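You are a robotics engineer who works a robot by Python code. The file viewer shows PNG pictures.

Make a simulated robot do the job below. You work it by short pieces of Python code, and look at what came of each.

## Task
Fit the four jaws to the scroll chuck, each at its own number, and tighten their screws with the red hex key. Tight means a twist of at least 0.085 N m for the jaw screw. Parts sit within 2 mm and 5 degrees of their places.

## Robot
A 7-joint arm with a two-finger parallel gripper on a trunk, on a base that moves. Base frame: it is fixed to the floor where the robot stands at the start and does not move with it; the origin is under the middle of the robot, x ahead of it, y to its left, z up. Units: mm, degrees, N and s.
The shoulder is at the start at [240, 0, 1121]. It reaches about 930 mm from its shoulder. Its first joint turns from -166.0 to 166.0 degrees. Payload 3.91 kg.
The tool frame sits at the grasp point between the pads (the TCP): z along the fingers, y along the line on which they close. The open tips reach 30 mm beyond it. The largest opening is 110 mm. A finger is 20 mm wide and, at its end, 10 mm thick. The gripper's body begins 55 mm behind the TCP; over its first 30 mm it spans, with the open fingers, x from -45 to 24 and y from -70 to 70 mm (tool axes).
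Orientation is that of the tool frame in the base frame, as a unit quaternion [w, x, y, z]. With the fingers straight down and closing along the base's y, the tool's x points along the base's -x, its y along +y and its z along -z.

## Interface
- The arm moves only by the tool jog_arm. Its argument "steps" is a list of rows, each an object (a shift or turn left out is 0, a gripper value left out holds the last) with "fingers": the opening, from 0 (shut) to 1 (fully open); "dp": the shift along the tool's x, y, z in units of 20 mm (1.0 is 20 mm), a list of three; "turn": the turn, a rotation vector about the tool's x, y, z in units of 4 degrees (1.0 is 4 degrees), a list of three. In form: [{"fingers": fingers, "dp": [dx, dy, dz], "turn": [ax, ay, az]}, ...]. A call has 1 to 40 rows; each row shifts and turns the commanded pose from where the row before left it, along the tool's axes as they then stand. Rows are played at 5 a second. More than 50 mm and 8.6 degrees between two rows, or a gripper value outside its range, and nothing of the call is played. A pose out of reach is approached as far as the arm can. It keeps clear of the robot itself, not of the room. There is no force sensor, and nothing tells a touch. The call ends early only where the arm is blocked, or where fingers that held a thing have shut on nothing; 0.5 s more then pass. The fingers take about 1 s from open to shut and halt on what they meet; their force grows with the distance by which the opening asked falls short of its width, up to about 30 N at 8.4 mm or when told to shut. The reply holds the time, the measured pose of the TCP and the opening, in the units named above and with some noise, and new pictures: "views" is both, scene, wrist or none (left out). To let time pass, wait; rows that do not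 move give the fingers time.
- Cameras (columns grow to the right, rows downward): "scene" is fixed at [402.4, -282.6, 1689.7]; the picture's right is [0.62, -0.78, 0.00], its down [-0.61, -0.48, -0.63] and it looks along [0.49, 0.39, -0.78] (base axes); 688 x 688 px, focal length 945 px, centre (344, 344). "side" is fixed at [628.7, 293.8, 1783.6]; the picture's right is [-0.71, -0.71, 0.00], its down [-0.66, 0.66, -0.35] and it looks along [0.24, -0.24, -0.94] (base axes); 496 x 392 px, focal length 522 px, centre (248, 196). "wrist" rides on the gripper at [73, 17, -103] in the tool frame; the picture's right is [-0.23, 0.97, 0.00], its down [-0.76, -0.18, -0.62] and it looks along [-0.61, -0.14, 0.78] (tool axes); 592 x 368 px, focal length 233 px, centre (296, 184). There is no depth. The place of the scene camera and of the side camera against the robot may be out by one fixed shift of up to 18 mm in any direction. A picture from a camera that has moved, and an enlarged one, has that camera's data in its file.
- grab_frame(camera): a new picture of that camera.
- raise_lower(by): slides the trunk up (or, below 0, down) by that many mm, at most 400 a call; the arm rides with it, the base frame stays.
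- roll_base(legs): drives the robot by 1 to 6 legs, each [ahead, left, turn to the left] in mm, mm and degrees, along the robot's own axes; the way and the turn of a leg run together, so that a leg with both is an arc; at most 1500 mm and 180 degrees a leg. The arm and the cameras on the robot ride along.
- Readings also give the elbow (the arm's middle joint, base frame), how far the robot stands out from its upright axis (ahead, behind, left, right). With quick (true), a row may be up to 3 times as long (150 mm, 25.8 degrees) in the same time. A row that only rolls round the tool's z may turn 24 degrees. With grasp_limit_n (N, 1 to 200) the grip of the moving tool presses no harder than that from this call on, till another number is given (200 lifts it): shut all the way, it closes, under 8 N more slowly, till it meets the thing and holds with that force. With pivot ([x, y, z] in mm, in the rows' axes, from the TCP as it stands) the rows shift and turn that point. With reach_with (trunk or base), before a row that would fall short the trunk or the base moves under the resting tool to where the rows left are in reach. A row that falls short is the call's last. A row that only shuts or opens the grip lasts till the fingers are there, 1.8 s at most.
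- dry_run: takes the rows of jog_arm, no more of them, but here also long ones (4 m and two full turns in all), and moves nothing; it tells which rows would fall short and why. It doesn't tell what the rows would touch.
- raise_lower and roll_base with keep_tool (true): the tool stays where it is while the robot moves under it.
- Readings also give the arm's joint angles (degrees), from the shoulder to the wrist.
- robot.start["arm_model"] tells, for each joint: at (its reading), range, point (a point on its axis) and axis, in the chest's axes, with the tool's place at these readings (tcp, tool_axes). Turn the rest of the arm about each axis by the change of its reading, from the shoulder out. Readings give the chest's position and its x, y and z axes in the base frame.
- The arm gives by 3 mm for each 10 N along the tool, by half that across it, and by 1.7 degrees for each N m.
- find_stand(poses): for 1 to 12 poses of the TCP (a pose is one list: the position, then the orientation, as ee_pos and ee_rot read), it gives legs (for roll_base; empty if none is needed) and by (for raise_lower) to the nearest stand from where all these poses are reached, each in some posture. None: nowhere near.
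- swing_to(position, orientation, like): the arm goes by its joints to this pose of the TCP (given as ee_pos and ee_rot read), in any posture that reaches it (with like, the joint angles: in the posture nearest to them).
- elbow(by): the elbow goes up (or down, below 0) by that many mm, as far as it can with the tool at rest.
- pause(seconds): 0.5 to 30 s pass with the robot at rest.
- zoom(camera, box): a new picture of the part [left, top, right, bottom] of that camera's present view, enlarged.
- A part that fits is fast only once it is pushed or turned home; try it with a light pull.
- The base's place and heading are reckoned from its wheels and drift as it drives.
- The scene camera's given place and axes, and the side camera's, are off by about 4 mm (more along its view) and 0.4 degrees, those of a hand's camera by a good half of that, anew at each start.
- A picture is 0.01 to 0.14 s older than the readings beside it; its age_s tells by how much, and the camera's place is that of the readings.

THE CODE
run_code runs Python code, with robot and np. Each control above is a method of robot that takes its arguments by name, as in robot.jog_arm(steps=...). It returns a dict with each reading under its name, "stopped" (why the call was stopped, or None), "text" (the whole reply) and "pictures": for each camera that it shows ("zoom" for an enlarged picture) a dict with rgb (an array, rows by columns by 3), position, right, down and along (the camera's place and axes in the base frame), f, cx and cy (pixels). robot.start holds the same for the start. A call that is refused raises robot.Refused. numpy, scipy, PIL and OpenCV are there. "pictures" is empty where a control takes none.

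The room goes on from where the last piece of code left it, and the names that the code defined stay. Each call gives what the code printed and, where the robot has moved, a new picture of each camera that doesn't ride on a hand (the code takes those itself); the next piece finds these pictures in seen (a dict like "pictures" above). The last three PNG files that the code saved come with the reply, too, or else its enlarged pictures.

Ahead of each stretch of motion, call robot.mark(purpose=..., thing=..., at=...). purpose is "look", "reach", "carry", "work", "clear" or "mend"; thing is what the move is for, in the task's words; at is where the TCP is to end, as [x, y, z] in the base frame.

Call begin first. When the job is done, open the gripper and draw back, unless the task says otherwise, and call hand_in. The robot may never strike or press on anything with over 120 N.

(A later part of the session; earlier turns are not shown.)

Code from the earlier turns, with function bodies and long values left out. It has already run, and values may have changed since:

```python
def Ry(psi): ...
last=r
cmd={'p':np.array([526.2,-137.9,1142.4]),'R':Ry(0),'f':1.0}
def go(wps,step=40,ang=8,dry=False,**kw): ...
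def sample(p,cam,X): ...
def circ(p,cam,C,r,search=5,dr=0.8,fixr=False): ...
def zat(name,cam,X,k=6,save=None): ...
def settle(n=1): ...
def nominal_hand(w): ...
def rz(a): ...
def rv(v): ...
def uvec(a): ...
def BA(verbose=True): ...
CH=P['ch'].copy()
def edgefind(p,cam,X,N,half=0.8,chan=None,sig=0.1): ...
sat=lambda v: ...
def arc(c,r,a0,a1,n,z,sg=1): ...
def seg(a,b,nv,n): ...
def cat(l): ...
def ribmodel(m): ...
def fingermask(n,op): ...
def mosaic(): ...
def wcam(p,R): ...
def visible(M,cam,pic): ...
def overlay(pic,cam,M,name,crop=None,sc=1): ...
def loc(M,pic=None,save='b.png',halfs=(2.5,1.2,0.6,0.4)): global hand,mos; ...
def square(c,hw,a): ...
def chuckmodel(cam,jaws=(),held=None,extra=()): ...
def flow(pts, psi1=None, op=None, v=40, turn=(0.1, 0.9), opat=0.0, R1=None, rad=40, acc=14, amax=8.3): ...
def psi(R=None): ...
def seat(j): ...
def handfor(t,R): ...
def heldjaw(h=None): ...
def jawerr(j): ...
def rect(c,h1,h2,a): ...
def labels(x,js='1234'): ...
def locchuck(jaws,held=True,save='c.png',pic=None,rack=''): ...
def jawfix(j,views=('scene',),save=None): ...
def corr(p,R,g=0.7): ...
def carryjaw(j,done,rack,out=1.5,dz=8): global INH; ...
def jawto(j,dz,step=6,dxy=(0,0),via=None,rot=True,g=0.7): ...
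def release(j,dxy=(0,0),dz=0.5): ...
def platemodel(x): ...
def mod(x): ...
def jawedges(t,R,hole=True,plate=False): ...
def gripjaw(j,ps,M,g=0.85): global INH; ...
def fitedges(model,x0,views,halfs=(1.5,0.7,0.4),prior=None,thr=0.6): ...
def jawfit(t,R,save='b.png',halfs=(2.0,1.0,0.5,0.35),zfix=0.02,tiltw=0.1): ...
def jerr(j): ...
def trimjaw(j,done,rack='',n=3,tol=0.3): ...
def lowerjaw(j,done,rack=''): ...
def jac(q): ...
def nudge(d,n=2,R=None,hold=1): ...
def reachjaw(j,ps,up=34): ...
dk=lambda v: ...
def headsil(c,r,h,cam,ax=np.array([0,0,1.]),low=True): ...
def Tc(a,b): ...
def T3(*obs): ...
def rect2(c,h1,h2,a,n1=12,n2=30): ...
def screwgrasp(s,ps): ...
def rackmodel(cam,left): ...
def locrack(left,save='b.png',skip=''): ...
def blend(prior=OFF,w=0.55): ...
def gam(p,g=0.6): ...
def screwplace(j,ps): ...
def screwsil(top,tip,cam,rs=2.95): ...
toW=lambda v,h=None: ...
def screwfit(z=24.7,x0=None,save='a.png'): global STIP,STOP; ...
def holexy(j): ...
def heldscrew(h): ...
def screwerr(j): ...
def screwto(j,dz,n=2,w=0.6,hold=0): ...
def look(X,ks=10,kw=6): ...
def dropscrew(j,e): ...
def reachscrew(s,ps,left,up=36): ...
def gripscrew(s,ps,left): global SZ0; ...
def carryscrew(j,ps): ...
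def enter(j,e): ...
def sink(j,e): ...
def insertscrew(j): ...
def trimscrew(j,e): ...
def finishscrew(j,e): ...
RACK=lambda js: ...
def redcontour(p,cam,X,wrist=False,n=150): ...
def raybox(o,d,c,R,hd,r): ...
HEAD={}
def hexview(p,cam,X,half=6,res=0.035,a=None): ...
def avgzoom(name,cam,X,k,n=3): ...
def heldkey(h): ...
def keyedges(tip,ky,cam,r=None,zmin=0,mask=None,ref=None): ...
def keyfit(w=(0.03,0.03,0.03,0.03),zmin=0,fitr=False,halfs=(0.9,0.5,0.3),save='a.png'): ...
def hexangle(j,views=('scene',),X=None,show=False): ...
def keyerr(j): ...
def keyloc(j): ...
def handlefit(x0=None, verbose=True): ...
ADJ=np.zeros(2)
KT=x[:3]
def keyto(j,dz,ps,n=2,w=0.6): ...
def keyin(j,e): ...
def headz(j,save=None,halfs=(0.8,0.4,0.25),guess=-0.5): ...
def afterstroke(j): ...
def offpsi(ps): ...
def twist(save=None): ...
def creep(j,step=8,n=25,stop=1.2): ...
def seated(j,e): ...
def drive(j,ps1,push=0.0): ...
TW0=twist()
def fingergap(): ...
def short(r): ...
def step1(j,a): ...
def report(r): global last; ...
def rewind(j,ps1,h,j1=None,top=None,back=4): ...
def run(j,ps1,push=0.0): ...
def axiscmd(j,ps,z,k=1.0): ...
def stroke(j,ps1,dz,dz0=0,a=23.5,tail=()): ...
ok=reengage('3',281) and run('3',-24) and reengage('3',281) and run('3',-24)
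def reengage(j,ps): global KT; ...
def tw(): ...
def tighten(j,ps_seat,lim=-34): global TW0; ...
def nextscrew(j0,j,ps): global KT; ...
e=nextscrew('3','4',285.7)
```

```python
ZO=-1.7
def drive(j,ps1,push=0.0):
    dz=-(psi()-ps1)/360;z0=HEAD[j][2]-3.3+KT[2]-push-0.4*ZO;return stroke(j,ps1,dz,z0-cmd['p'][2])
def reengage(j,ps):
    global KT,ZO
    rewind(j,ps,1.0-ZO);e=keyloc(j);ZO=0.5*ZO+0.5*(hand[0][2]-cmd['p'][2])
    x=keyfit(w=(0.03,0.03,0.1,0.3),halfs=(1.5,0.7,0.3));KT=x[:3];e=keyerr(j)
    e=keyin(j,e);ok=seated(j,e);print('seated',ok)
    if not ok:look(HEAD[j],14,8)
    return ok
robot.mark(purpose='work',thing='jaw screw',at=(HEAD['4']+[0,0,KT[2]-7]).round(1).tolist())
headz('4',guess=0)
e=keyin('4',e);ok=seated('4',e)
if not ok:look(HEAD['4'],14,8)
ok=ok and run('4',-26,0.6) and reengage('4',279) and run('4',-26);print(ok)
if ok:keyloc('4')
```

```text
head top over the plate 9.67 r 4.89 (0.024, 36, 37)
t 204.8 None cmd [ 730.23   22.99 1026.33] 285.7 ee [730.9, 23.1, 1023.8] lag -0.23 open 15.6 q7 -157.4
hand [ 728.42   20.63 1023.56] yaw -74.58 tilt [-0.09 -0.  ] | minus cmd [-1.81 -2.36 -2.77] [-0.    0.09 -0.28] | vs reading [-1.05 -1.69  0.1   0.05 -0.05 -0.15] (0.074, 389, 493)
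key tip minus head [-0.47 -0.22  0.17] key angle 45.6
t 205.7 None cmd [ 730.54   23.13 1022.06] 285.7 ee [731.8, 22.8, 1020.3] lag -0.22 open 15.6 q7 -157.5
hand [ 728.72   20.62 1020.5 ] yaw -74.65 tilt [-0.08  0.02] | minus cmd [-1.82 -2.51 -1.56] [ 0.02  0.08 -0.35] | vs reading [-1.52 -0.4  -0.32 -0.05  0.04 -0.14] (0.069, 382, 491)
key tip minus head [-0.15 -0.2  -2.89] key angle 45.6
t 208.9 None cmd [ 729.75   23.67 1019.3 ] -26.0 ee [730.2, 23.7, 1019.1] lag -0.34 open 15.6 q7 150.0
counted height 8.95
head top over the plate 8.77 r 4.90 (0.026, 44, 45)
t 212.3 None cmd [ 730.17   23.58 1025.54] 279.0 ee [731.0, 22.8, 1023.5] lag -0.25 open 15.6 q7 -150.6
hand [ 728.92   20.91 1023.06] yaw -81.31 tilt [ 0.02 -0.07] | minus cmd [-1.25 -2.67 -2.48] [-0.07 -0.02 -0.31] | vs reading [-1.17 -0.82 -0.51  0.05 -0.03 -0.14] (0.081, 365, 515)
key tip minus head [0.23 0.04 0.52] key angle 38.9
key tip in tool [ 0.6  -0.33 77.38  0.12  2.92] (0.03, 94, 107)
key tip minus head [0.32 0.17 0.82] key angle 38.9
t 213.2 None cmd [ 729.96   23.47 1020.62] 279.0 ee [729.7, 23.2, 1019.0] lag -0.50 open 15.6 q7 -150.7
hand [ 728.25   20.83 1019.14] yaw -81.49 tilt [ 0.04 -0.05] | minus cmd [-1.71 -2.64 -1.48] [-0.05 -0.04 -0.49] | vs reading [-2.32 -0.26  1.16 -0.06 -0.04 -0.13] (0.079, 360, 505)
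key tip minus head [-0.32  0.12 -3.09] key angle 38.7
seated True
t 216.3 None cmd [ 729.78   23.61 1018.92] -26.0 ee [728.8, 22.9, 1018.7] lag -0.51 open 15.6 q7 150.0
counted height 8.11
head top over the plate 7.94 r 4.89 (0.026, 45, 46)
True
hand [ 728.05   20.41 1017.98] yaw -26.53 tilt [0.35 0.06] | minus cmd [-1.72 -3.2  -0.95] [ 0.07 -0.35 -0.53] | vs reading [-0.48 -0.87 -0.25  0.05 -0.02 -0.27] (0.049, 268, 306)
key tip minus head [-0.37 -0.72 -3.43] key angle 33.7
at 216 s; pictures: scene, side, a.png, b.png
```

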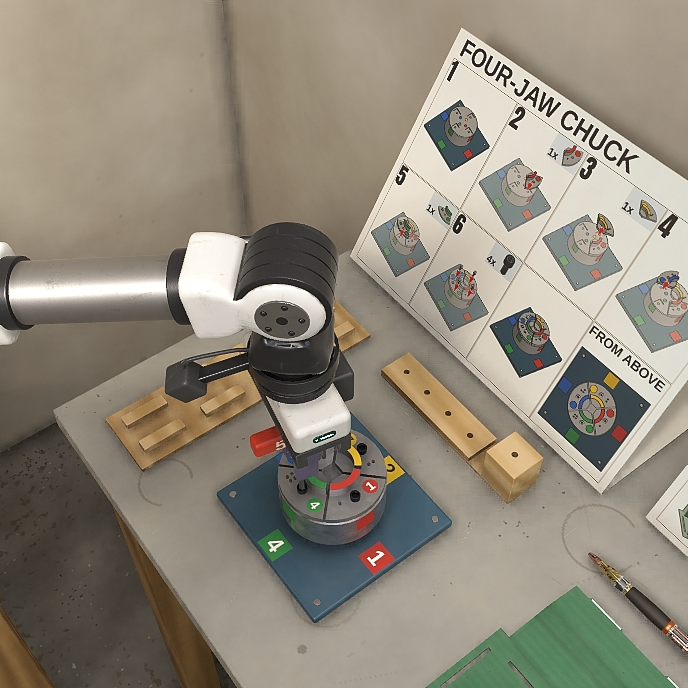

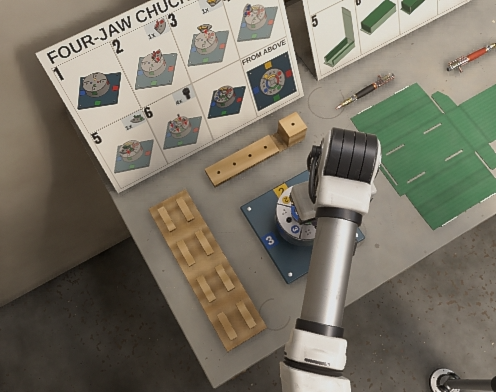

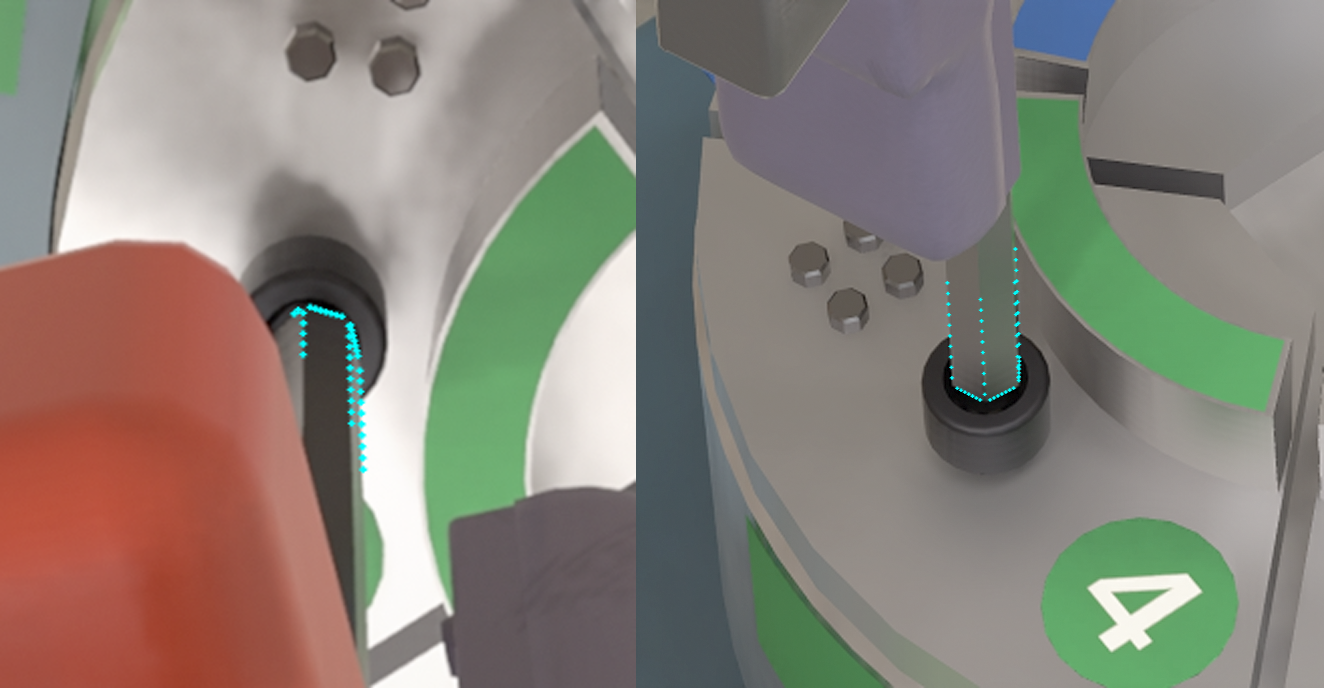

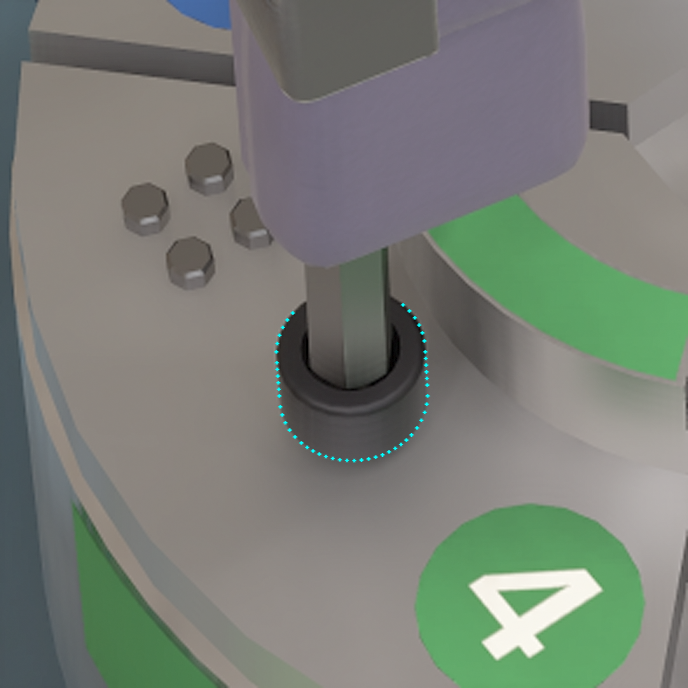

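```python
def drive(j,ps1,push=0.0):
    dz=-(psi()-ps1)/360;z0=HEAD[j][2]-3.3+KT[2]-push-0.6*ZO;return stroke(j,ps1,dz,z0-cmd['p'][2])
ok=reengage('4',279) and run('4',-26) and reengage('4',279) and run('4',-26) and reengage('4',279);print(ok)
if ok:tighten('4',33)
```

```text
t 219.7 None cmd [ 730.08   23.45 1024.79] 279.0 ee [730.2, 23.3, 1020.6] lag -0.34 open 15.6 q7 -150.5
hand [ 728.5    20.87 1021.4 ] yaw -81.44 tilt [-0.2  -0.08] | minus cmd [-1.58 -2.58 -3.4 ] [-0.08  0.2  -0.44] | vs reading [-1.05 -0.33 -0.18 -0.05 -0.01 -0.14] (0.079, 398, 518)
key tip minus head [-0.39  0.11 -0.  ] key angle 38.8
key tip in tool [ 0.57  0.54 77.06  0.15  2.92] (0.032, 94, 105)
key tip minus head [0.47 0.21 0.31] key angle 38.8
t 220.6 None cmd [ 729.77   23.32 1020.38] 279.0 ee [730.0, 22.5, 1019.0] lag -0.51 open 15.6 q7 -150.6
hand [ 728.31   20.79 1018.04] yaw -81.48 tilt [-0.17 -0.11] | minus cmd [-1.46 -2.52 -2.34] [-0.11  0.17 -0.48] | vs reading [-1.22 -1.14 -0.41 -0.09 -0.02 -0.13] (0.074, 390, 510)
key tip minus head [ 0.32  0.09 -3.05] key angle 38.7
seated True
t 223.7 None cmd [ 729.61   23.3  1018.58] -26.0 ee [729.4, 22.6, 1017.4] lag -0.33 open 15.6 q7 150.0
counted height 7.28
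head top over the plate 7.08 r 4.90 (0.025, 53, 53)
t 227.3 None cmd [ 729.21   23.35 1024.29] 279.0 ee [728.6, 23.4, 1020.1] lag -0.40 open 15.6 q7 -150.7
hand [ 726.98   21.11 1021.05] yaw -81.42 tilt [-0.02 -0.01] | minus cmd [-2.23 -2.24 -3.24] [-0.01  0.02 -0.42] | vs reading [-2.19 -1.9  -0.97 -0.14  0.09 -0.13] (0.08, 380, 511)
key tip minus head [-0.81  0.54  0.81] key angle 38.8
key tip in tool [ 0.56  0.33 77.    1.27  2.92] (0.054, 91, 113)
key tip minus head [-1.02  0.5   0.86] key angle 38.8
t 227.8 None cmd [ 729.93   23.   1024.29] 279.0 ee [729.3, 21.7, 1020.9] lag -0.47 open 15.6 q7 -150.6
hand [ 727.61   20.5  1020.9 ] yaw -81.47 tilt [0.02 0.  ] | minus cmd [-2.32 -2.5  -3.39] [ 0.   -0.02 -0.47] | vs reading [-0.65 -0.47  0.07 -0.05 -0.1  -0.22] (0.075, 388, 522)
key tip minus head [-0.34 -0.09  0.71] key angle 38.7
t 228.7 None cmd [ 730.15   23.05 1019.48] 279.0 ee [730.8, 23.0, 1016.6] lag -0.44 open 15.6 q7 -150.7
hand [ 728.73   20.36 1016.94] yaw -81.46 tilt [-0.06  0.03] | minus cmd [-1.42 -2.69 -2.54] [ 0.03  0.06 -0.46] | vs reading [-1.8  -1.11  0.26 -0.07 -0.04 -0.06] (0.079, 391, 503)
key tip minus head [ 0.67 -0.19 -3.25] key angle 38.7
seated True
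t 231.8 None cmd [ 729.65   23.38 1017.84] -26.0 ee [730.2, 22.0, 1015.7] lag -0.38 open 15.6 q7 150.4
counted height 6.45
head top over the plate 6.30 r 4.89 (0.024, 53, 53)
t 235.2 None cmd [ 729.42   23.39 1023.65] 279.0 ee [730.1, 22.7, 1020.8] lag -0.46 open 15.6 q7 -150.4
hand [ 728.1    20.23 1020.56] yaw -81.45 tilt [-0.01 -0.09] | minus cmd [-1.33 -3.16 -3.09] [-0.09  0.01 -0.45] | vs reading [-1.73 -1.19  0.4   0.11  0.   -0.15] (0.075, 373, 510)
key tip minus head [ 0.12 -0.49  1.2 ] key angle 38.8
key tip in tool [ 0.71  0.51 76.57  0.23  2.91] (0.03, 102, 111)
key tip minus head [ 0.27 -0.31  1.64] key angle 38.8
t 236.1 None cmd [ 729.25   23.59 1017.91] 279.0 ee [730.0, 23.1, 1015.5] lag -0.42 open 15.6 q7 -150.5
hand [ 727.98   20.76 1015.74] yaw -81.41 tilt [ 0.05 -0.13] | minus cmd [-1.27 -2.83 -2.17] [-0.13 -0.05 -0.41] | vs reading [-2.38 -1.23 -0.14  0.01  0.12 -0.2 ] (0.073, 395, 499)
key tip minus head [ 0.22  0.17 -3.18] key angle 38.8
seated True
True
  psi 279.0 twist [0.02 0.  ] opening 15.6 gap 15.53 lag -0.42
t 238.8 None cmd [ 729.98   23.35 1016.46] 33.0 ee [731.3, 22.4, 1015.1] lag 0.01 open 15.6 q7 90.9
  psi 33.0 twist [-3.7  -6.68] opening 15.6 gap 15.50 lag 0.01
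head top over the plate 5.74 r 4.88 (0.023, 53, 53)
at 239 s; pictures: scene, side, a.png, b.png
```

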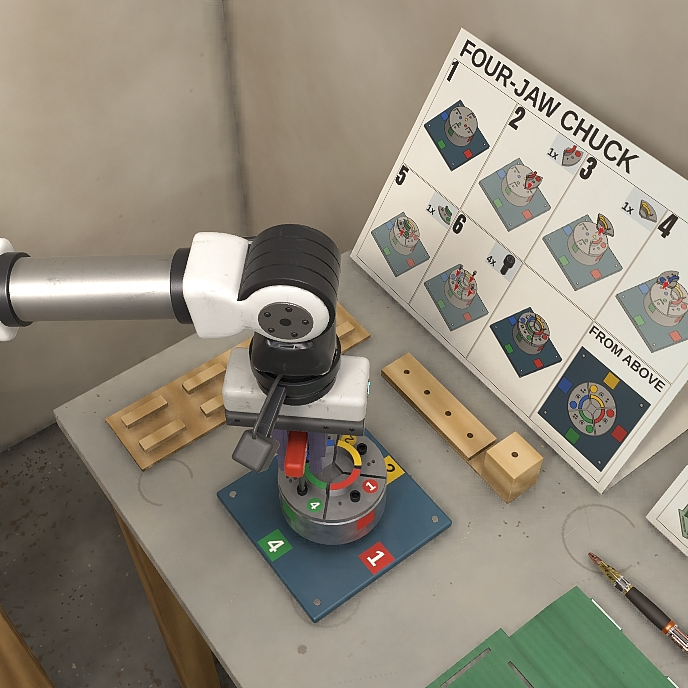

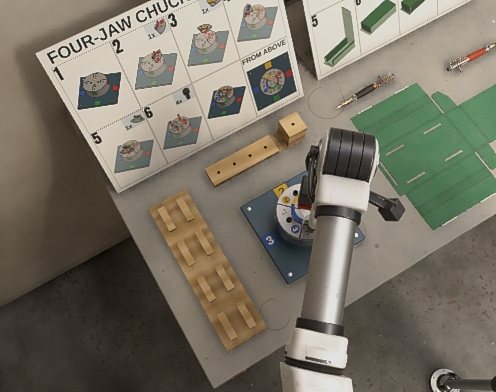

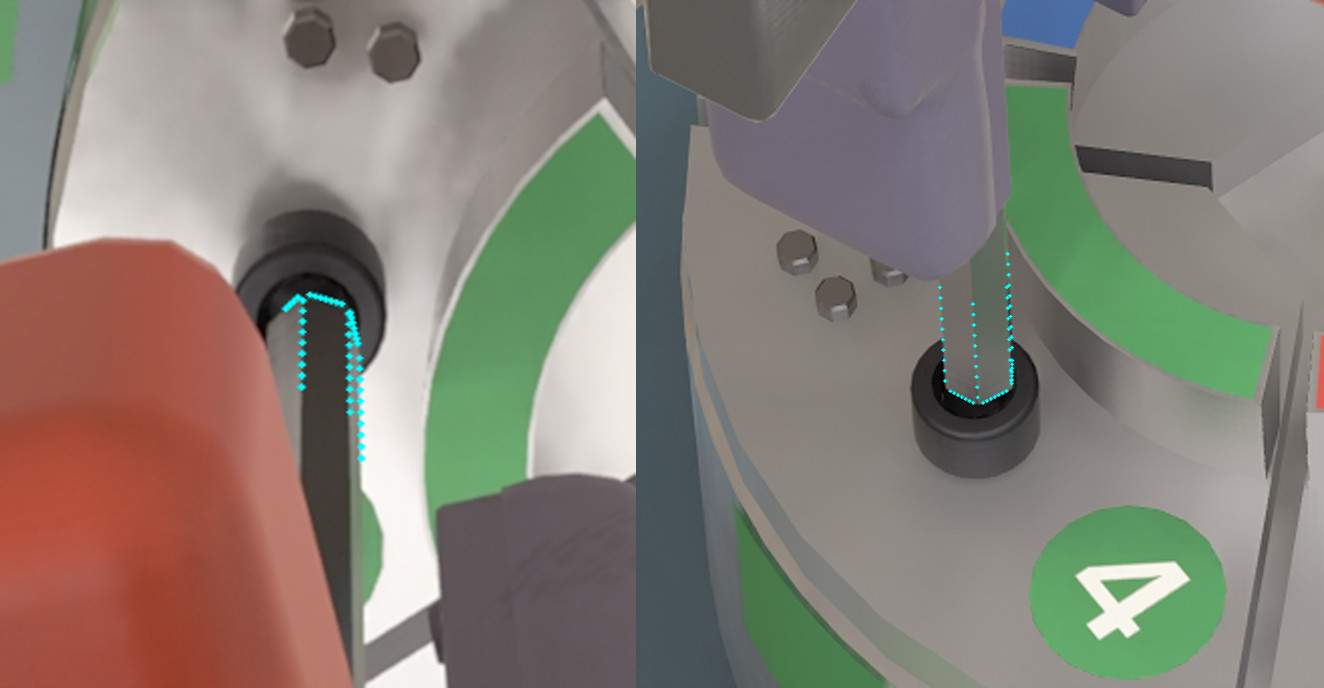

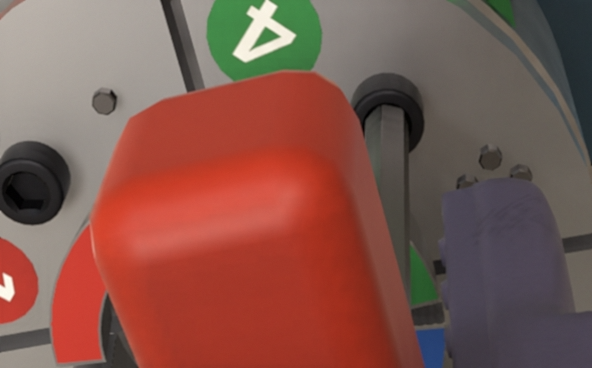

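```python
def pull_tight(j,a,g0=15.5,lim=-34):
    for i in range(4):
        if psi()-a<lim:break
        go([(cmd['p'],psi()-a,None)],ang=7.2);tw();a=5
        if fingergap()>g0+0.2 and last['opening']>=15.75:break
    headz(j,guess=-0.1)
pull_tight('4',21)
```

```text
t 239.7 None cmd [ 729.98   23.35 1016.46] 12.0 ee [729.8, 23.0, 1014.9] lag 0.24 open 15.8 q7 111.5
  psi 12.0 twist [-5.27 -2.56] opening 15.8 gap 15.90 lag 0.24
head top over the plate 5.74 r 4.88 (0.023, 52, 53)
at 240 s; pictures: scene, side, b.png
```

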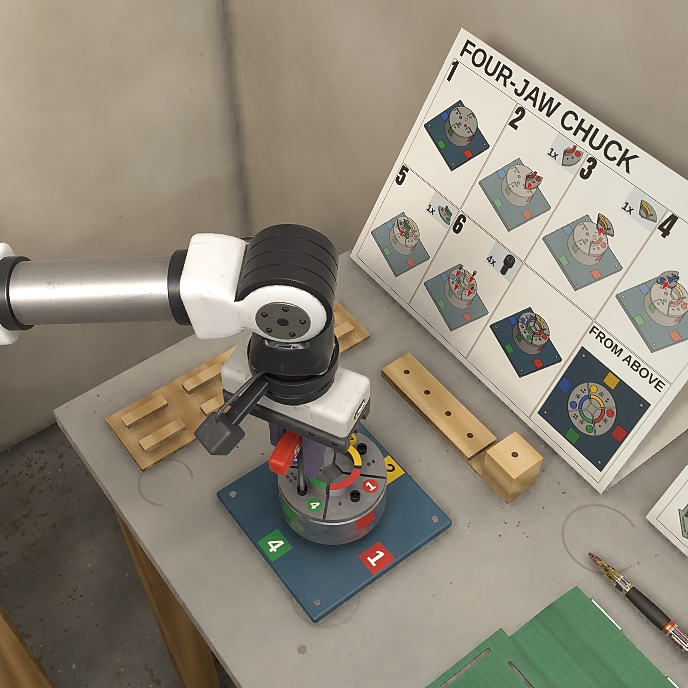

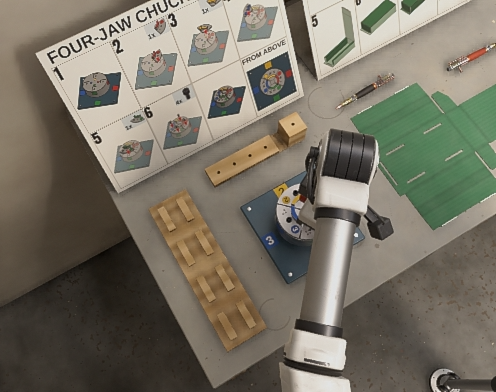

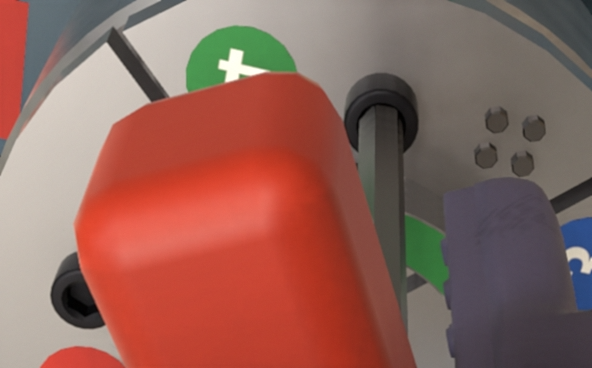

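```python
def nextscrew(j0,j,ps):
    global KT,ZO
    robot.mark(purpose='carry',thing='red hex key',at=(HEAD[j]+[0,0,KT[2]]).round(1).tolist())
    rewind(j0,ps,1.4-ZO,j,16-ZO,7);keyloc(j);ZO=0.5*ZO+0.5*(hand[0][2]-cmd['p'][2]);x=keyfit(w=(0.03,0.03,0.1,0.3),halfs=(1.5,0.7,0.3));KT=x[:3];return keyerr(j)
print(ZO);e=nextscrew('4','2',285.9)
print('screw 4',hexangle('4',show='b.png'))
```

```text
-3.039669498143714
t 243.4 None cmd [ 797.33    5.8  1027.01] 285.9 ee [799.2, 4.8, 1024.3] lag -0.14 open 15.9 q7 -153.9
hand [ 796.72    2.6  1023.29] yaw -74.28 tilt [-0.08 -0.07] | minus cmd [-0.62 -3.19 -3.72] [-0.07  0.08 -0.18] | vs reading [-1.38 -0.47 -0.09  0.07  0.07  0.06] (0.087, 334, 498)
key tip minus head [ 0.72 -0.49  1.02] key angle 45.9
key tip in tool [ 1.1   0.67 77.41  0.09  2.91] (0.045, 80, 103)
key tip minus head [ 0.78 -0.07  0.17] key angle 45.9
screw 4 (20.7, 0.57, 0.21)
at 243 s; pictures: scene, side, a.png, b.png
```

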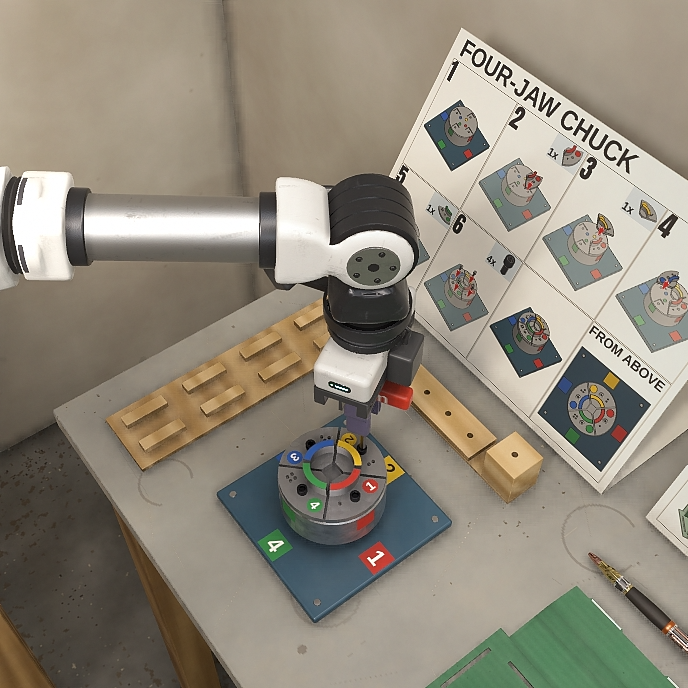

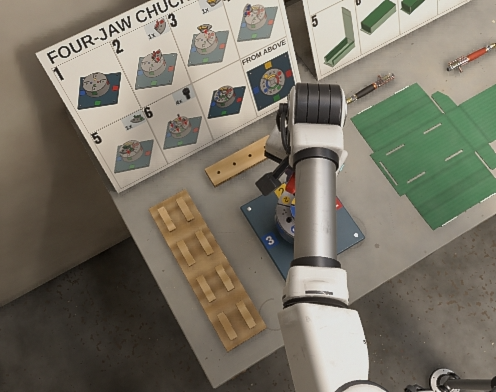

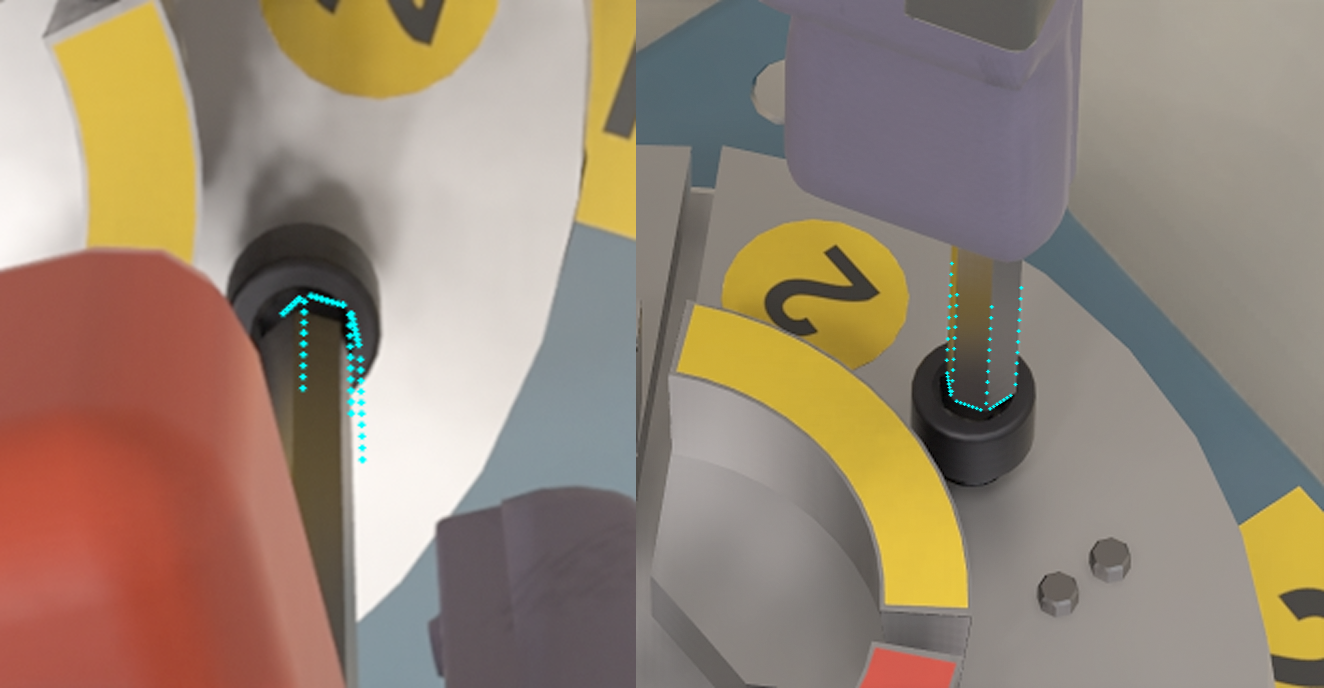

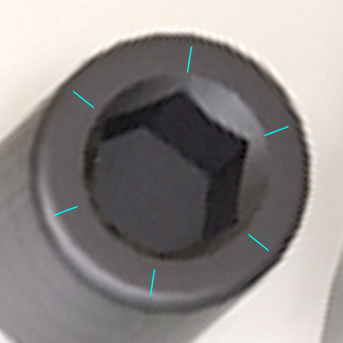

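```python
KT=np.array([0.6,0.1,76.3]); x=keyfit(w=(0.03,0.03,0.3,0.3),halfs=(0.8,0.5,0.3)); print(x); KT=x[:3]; e=keyerr('2'); print(e)
```

```text
key tip in tool [ 0.8  -0.07 76.15 -0.44  2.92] (0.034, 104, 109)
[ 0.8  -0.07 76.15 -0.44  2.92]
key tip minus head [ 0.14 -0.56  1.44] key angle 45.9
[ 0.14 -0.56  1.44]
at 243 s; pictures: a.png
```

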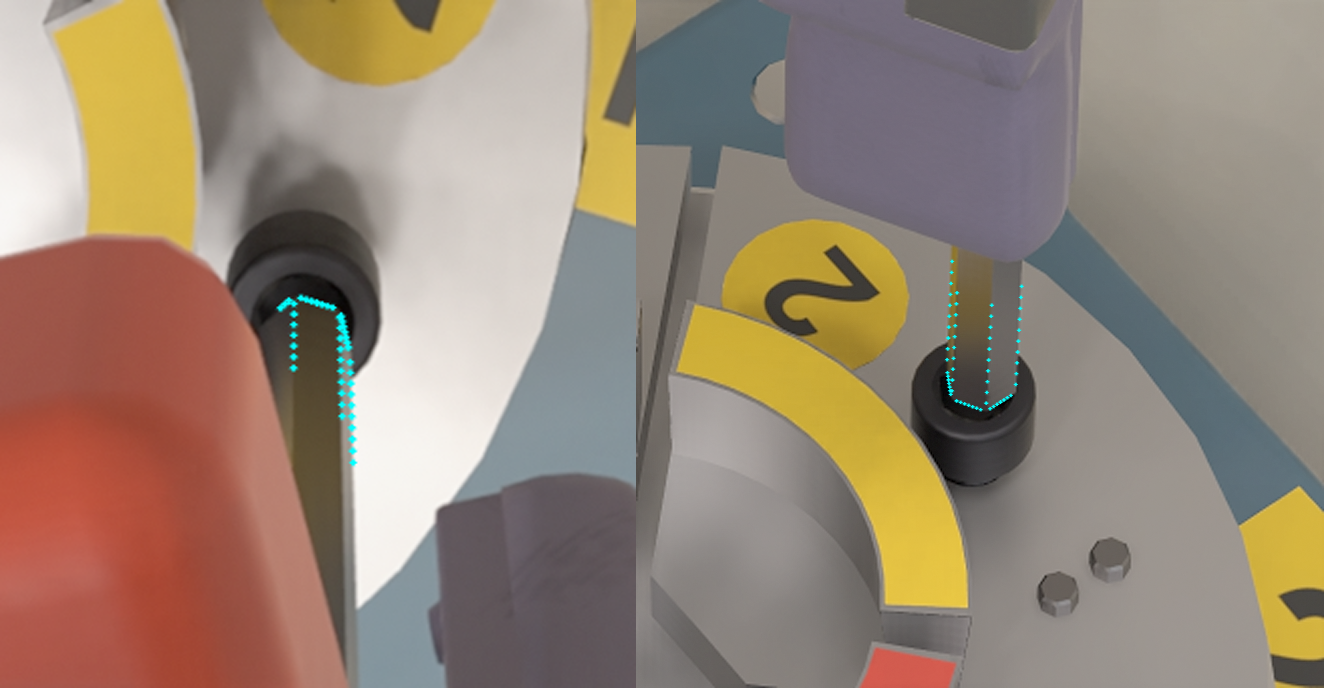

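```python
robot.mark(purpose='work',thing='jaw screw',at=[float(v) for v in cmd['p']+[0,0,-5.5]])
e=keyin('2',e); print(seated('2',e), last['opening'], HEAD['2'], HEAD['2'][2]-CH[2]-6)
look(HEAD['2'],14,8)
```

```text
t 244.2 None cmd [ 797.24    6.16 1021.47] 285.9 ee [799.3, 4.5, 1018.4] lag -0.33 open 15.9 q7 -153.9
hand [ 796.66    2.94 1018.77] yaw -74.46 tilt [-0.08  0.01] | minus cmd [-0.58 -3.21 -2.7 ] [ 0.01  0.08 -0.36] | vs reading [-0.99 -0.13  0.22 -0.02 -0.13 -0.19] (0.085, 330, 494)
key tip minus head [ 0.1  -0.11 -3.08] key angle 45.7
True 15.9 [796.17   3.82 945.71] 9.799999999999955
at 244 s; pictures: scene, side, a.png
```

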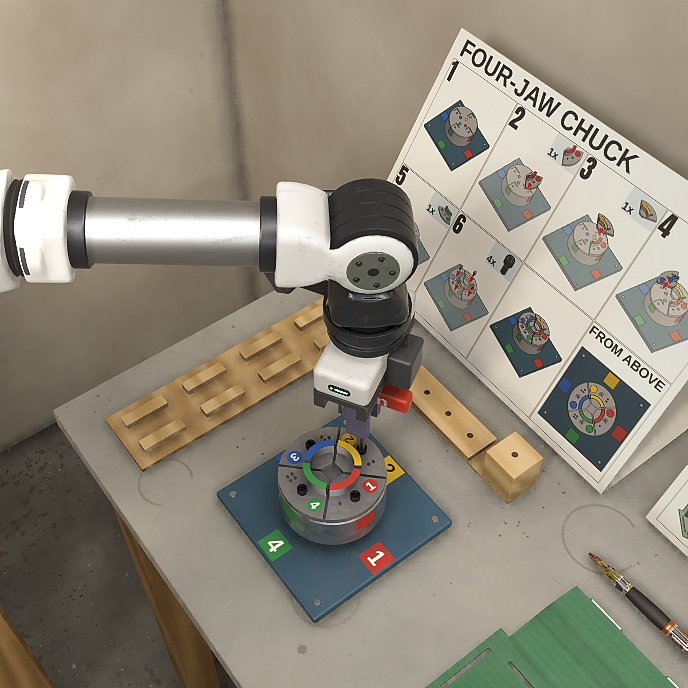

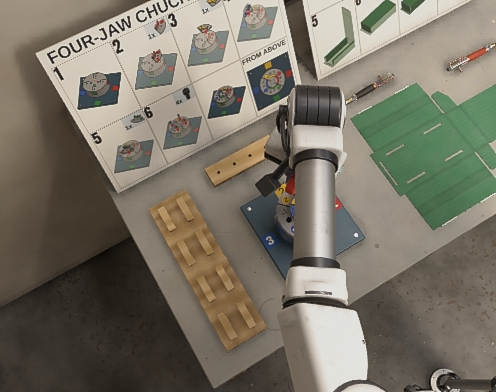

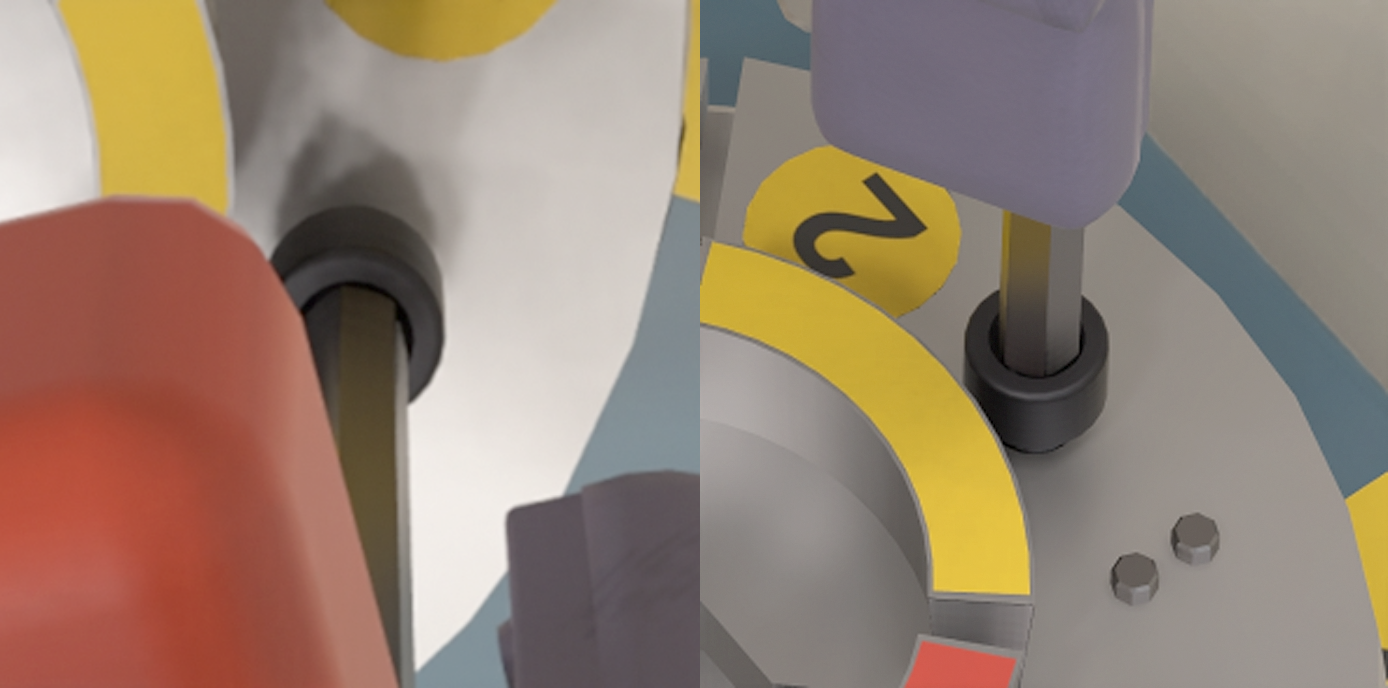

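```python
robot.mark(purpose='work',thing='jaw screw',at=[float(v) for v in cmd['p']+[0,0,-1]])
ok=run('2',-26,0.6); print(ok, last['opening'], fingergap())
```

```text
t 247.4 None cmd [ 797.77    6.11 1019.11] -26.0 ee [798.4, 5.1, 1017.7] lag -0.33 open 15.9 q7 154.4
counted height 8.95
head top over the plate 8.80 r 4.88 (0.029, 25, 25)
False 15.9 15.500000000000039
at 247 s; pictures: scene, side, b.png
```

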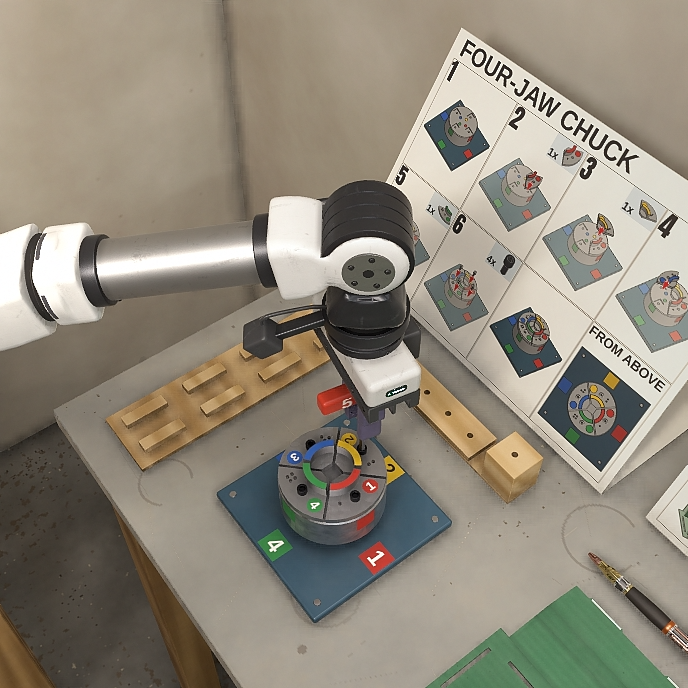

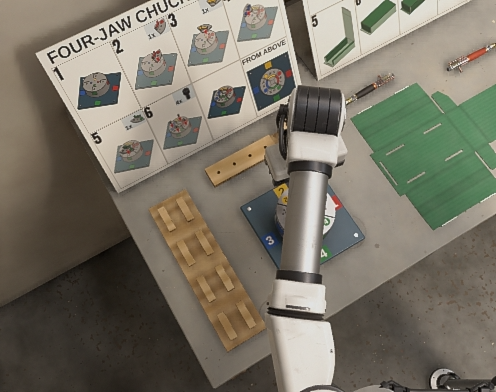

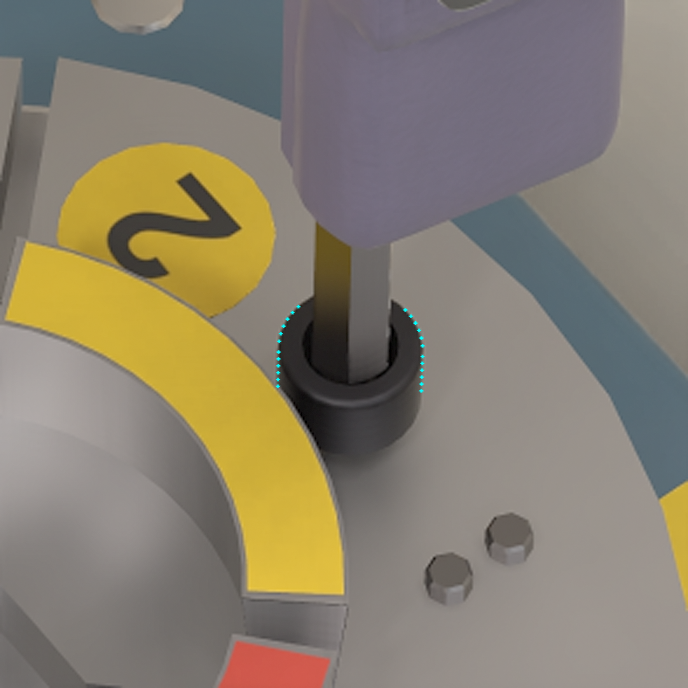

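```python
def run(j,ps1,push=0.0):
    a=psi()-ps1-5;drive(j,ps1,push);HEAD[j][2]-=a/360;print('counted height %.2f'%(HEAD[j][2]-CH[2]-6));z=headz(j,'b.png',guess=-0.1)
    g=fingergap();print('finger gap %.2f'%g)
    return abs(z-HEAD[j][2])<0.55 and g<15.7
robot.mark(purpose='work',thing='jaw screw',at=[float(v) for v in cmd['p']+[0,0,-1]])
ok=reengage('2',279)
if ok: ok=run('2',-26)
print(ok)
```

```text
t 250.9 None cmd [ 797.82    5.84 1025.68] 279.0 ee [798.6, 5.6, 1023.5] lag -0.47 open 15.9 q7 -146.7
hand [ 796.09    2.64 1022.91] yaw -81.45 tilt [-0.02 -0.  ] | minus cmd [-1.73 -3.2  -2.77] [-0.    0.02 -0.45] | vs reading [-1.65 -0.38 -0.08 -0.09 -0.01 -0.19] (0.081, 334, 495)
key tip minus head [-0.31 -0.4   1.91] key angle 38.8
key tip in tool [-0.07  0.61 75.73 -0.33  2.91] (0.024, 88, 92)
key tip minus head [ 0.5  -1.16  2.33] key angle 38.8
t 251.3 None cmd [ 797.47    6.65 1024.25] 279.0 ee [797.7, 6.0, 1020.1] lag -0.43 open 15.9 q7 -146.7
hand [ 795.78    3.64 1021.54] yaw -81.39 tilt [-0.04 -0.02] | minus cmd [-1.69 -3.02 -2.71] [-0.02  0.04 -0.39] | vs reading [-1.17  0.2   0.68  0.11  0.08 -0.14] (0.082, 319, 485)
key tip minus head [ 0.17 -0.19  0.96] key angle 38.8
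t 252.3 None cmd [ 797.36    6.78 1019.19] 279.0 ee [797.5, 5.4, 1017.9] lag -0.39 open 15.9 q7 -146.8
hand [ 795.92    3.46 1017.38] yaw -81.44 tilt [-0.03  0.09] | minus cmd [-1.45 -3.31 -1.8 ] [ 0.09  0.03 -0.44] | vs reading [-1.54 -1.03  0.02 -0.09  0.03 -0.16] (0.084, 324, 479)
key tip minus head [ 0.32 -0.22 -3.2 ] key angle 38.8
seated True
t 255.4 None cmd [ 797.33    6.02 1018.28] -26.0 ee [797.9, 6.2, 1016.2] lag 0.00 open 15.9 q7 154.2
counted height 8.11
head top over the plate 8.01 r 4.87 (0.024, 25, 25)
finger gap 15.45
True
at 255 s; pictures: scene, side, a.png, b.png
```

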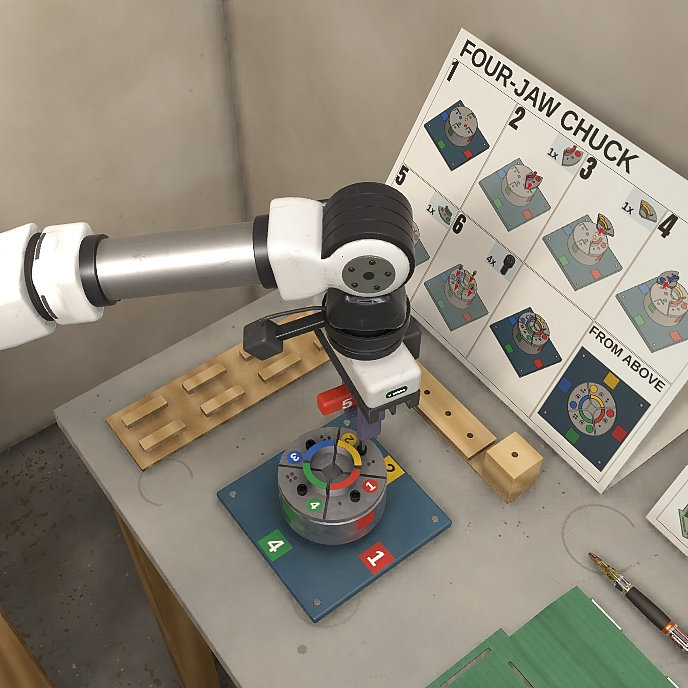

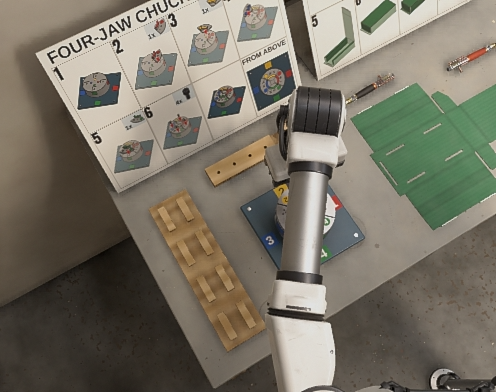

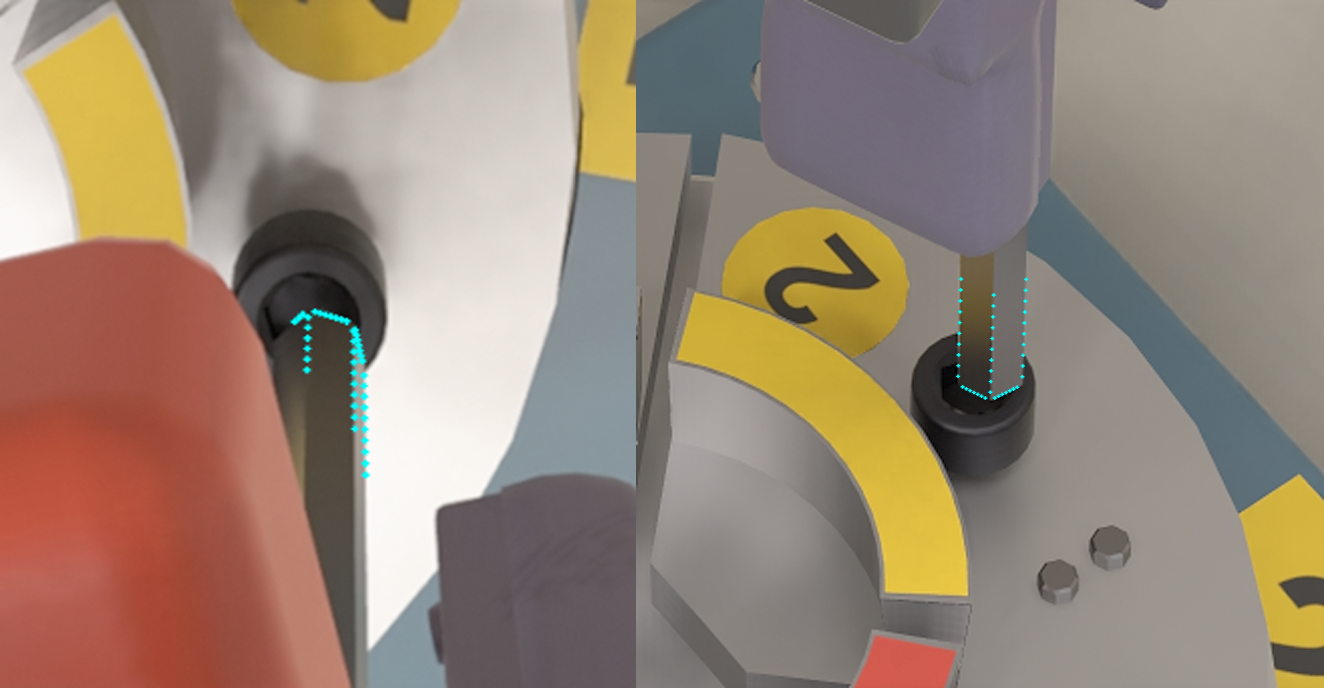

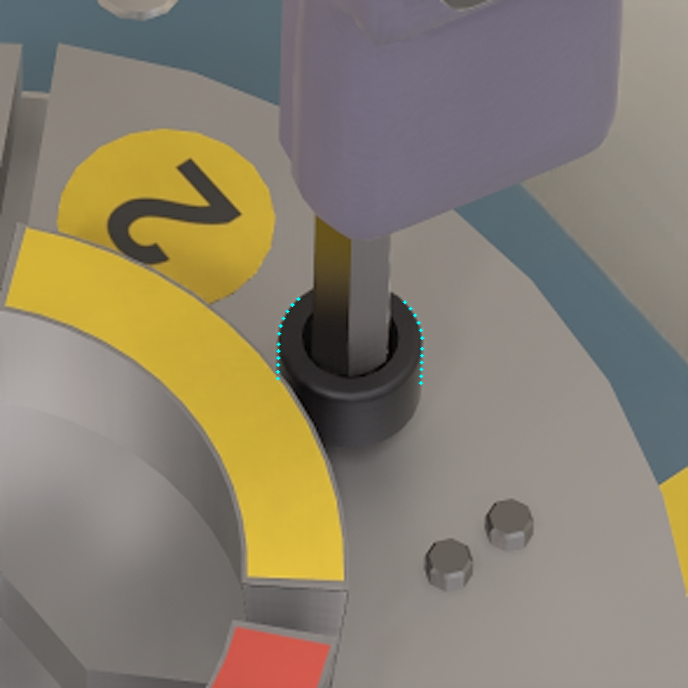

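```python
for i in range(2):
    robot.mark(purpose='work',thing='jaw screw',at=[float(v) for v in cmd['p']+[0,0,-1]])
    ok=reengage('2',279)
    if ok: ok=run('2',-26)
    print(ok)
    if not ok: break
```

```text
t 258.9 None cmd [ 797.01    6.59 1024.12] 279.0 ee [797.1, 5.9, 1020.7] lag -0.59 open 15.9 q7 -146.1
hand [ 795.84    3.15 1019.74] yaw -81.53 tilt [-0.16 -0.09] | minus cmd [-1.17 -3.44 -4.38] [-0.09  0.16 -0.53] | vs reading [-0.26 -0.1   0.79 -0.08 -0.04 -0.16] (0.082, 319, 479)
key tip minus head [ 0.07 -0.77 -0.01] key angle 38.7
key tip in tool [ 0.88  0.42 76.92  4.31  2.98] (0.073, 60, 90)
key tip minus head [-0.27  0.13 -1.21] key angle 38.7
t 259.9 None cmd [ 797.18    6.51 1021.23] 279.0 ee [798.4, 3.9, 1018.6] lag -0.39 open 15.9 q7 -146.3
hand [ 796.19    3.46 1018.08] yaw -81.42 tilt [-0.06  0.01] | minus cmd [-1.   -3.05 -3.14] [ 0.01  0.06 -0.42] | vs reading [-2.56 -1.82  0.19  0.01  0.06 -0.12] (0.089, 324, 482)
key tip minus head [ 0.22  0.58 -2.86] key angle 38.8
seated True
t 263.1 None cmd [ 797.71    5.92 1019.03] -26.0 ee [799.0, 6.2, 1015.5] lag -0.41 open 15.9 q7 154.6
counted height 7.28
head top over the plate 7.21 r 4.87 (0.025, 24, 24)
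finger gap 15.50
True
t 266.7 None cmd [ 797.35    5.69 1025.14] 279.0 ee [799.0, 4.3, 1020.3] lag -0.62 open 15.9 q7 -146.7
hand [ 796.11    2.72 1020.22] yaw -81.59 tilt [-0.31 -0.02] | minus cmd [-1.24 -2.97 -4.91] [-0.02  0.31 -0.59] | vs reading [-2.06 -1.29  0.88 -0.09 -0.03 -0.16] (0.086, 314, 483)
key tip minus head [-0.19 -0.19  0.12] key angle 38.6
key tip in tool [ 1.4   0.65 77.6   3.57  2.92] (0.065, 56, 90)
key tip minus head [-0.05  0.36 -0.57] key angle 38.6
t 267.7 None cmd [ 797.38    5.45 1021.6 ] 279.0 ee [798.4, 5.5, 1015.4] lag -0.51 open 15.9 q7 -146.9
hand [ 796.26    2.93 1015.84] yaw -81.50 tilt [-0.28 -0.  ] | minus cmd [-1.12 -2.52 -5.76] [-0.    0.28 -0.5 ] | vs reading [-0.32 -0.7   0.4   0.02  0.14 -0.2 ] (0.086, 330, 481)
key tip minus head [ 0.15  0.6  -4.95] key angle 38.7
seated True
t 270.9 None cmd [ 797.86    5.75 1019.23] -26.0 ee [799.4, 6.0, 1015.5] lag -0.58 open 15.9 q7 154.9
counted height 6.45
head top over the plate 6.36 r 4.87 (0.028, 23, 23)
finger gap 15.48
True
at 271 s; pictures: scene, side, a.png, b.png
```

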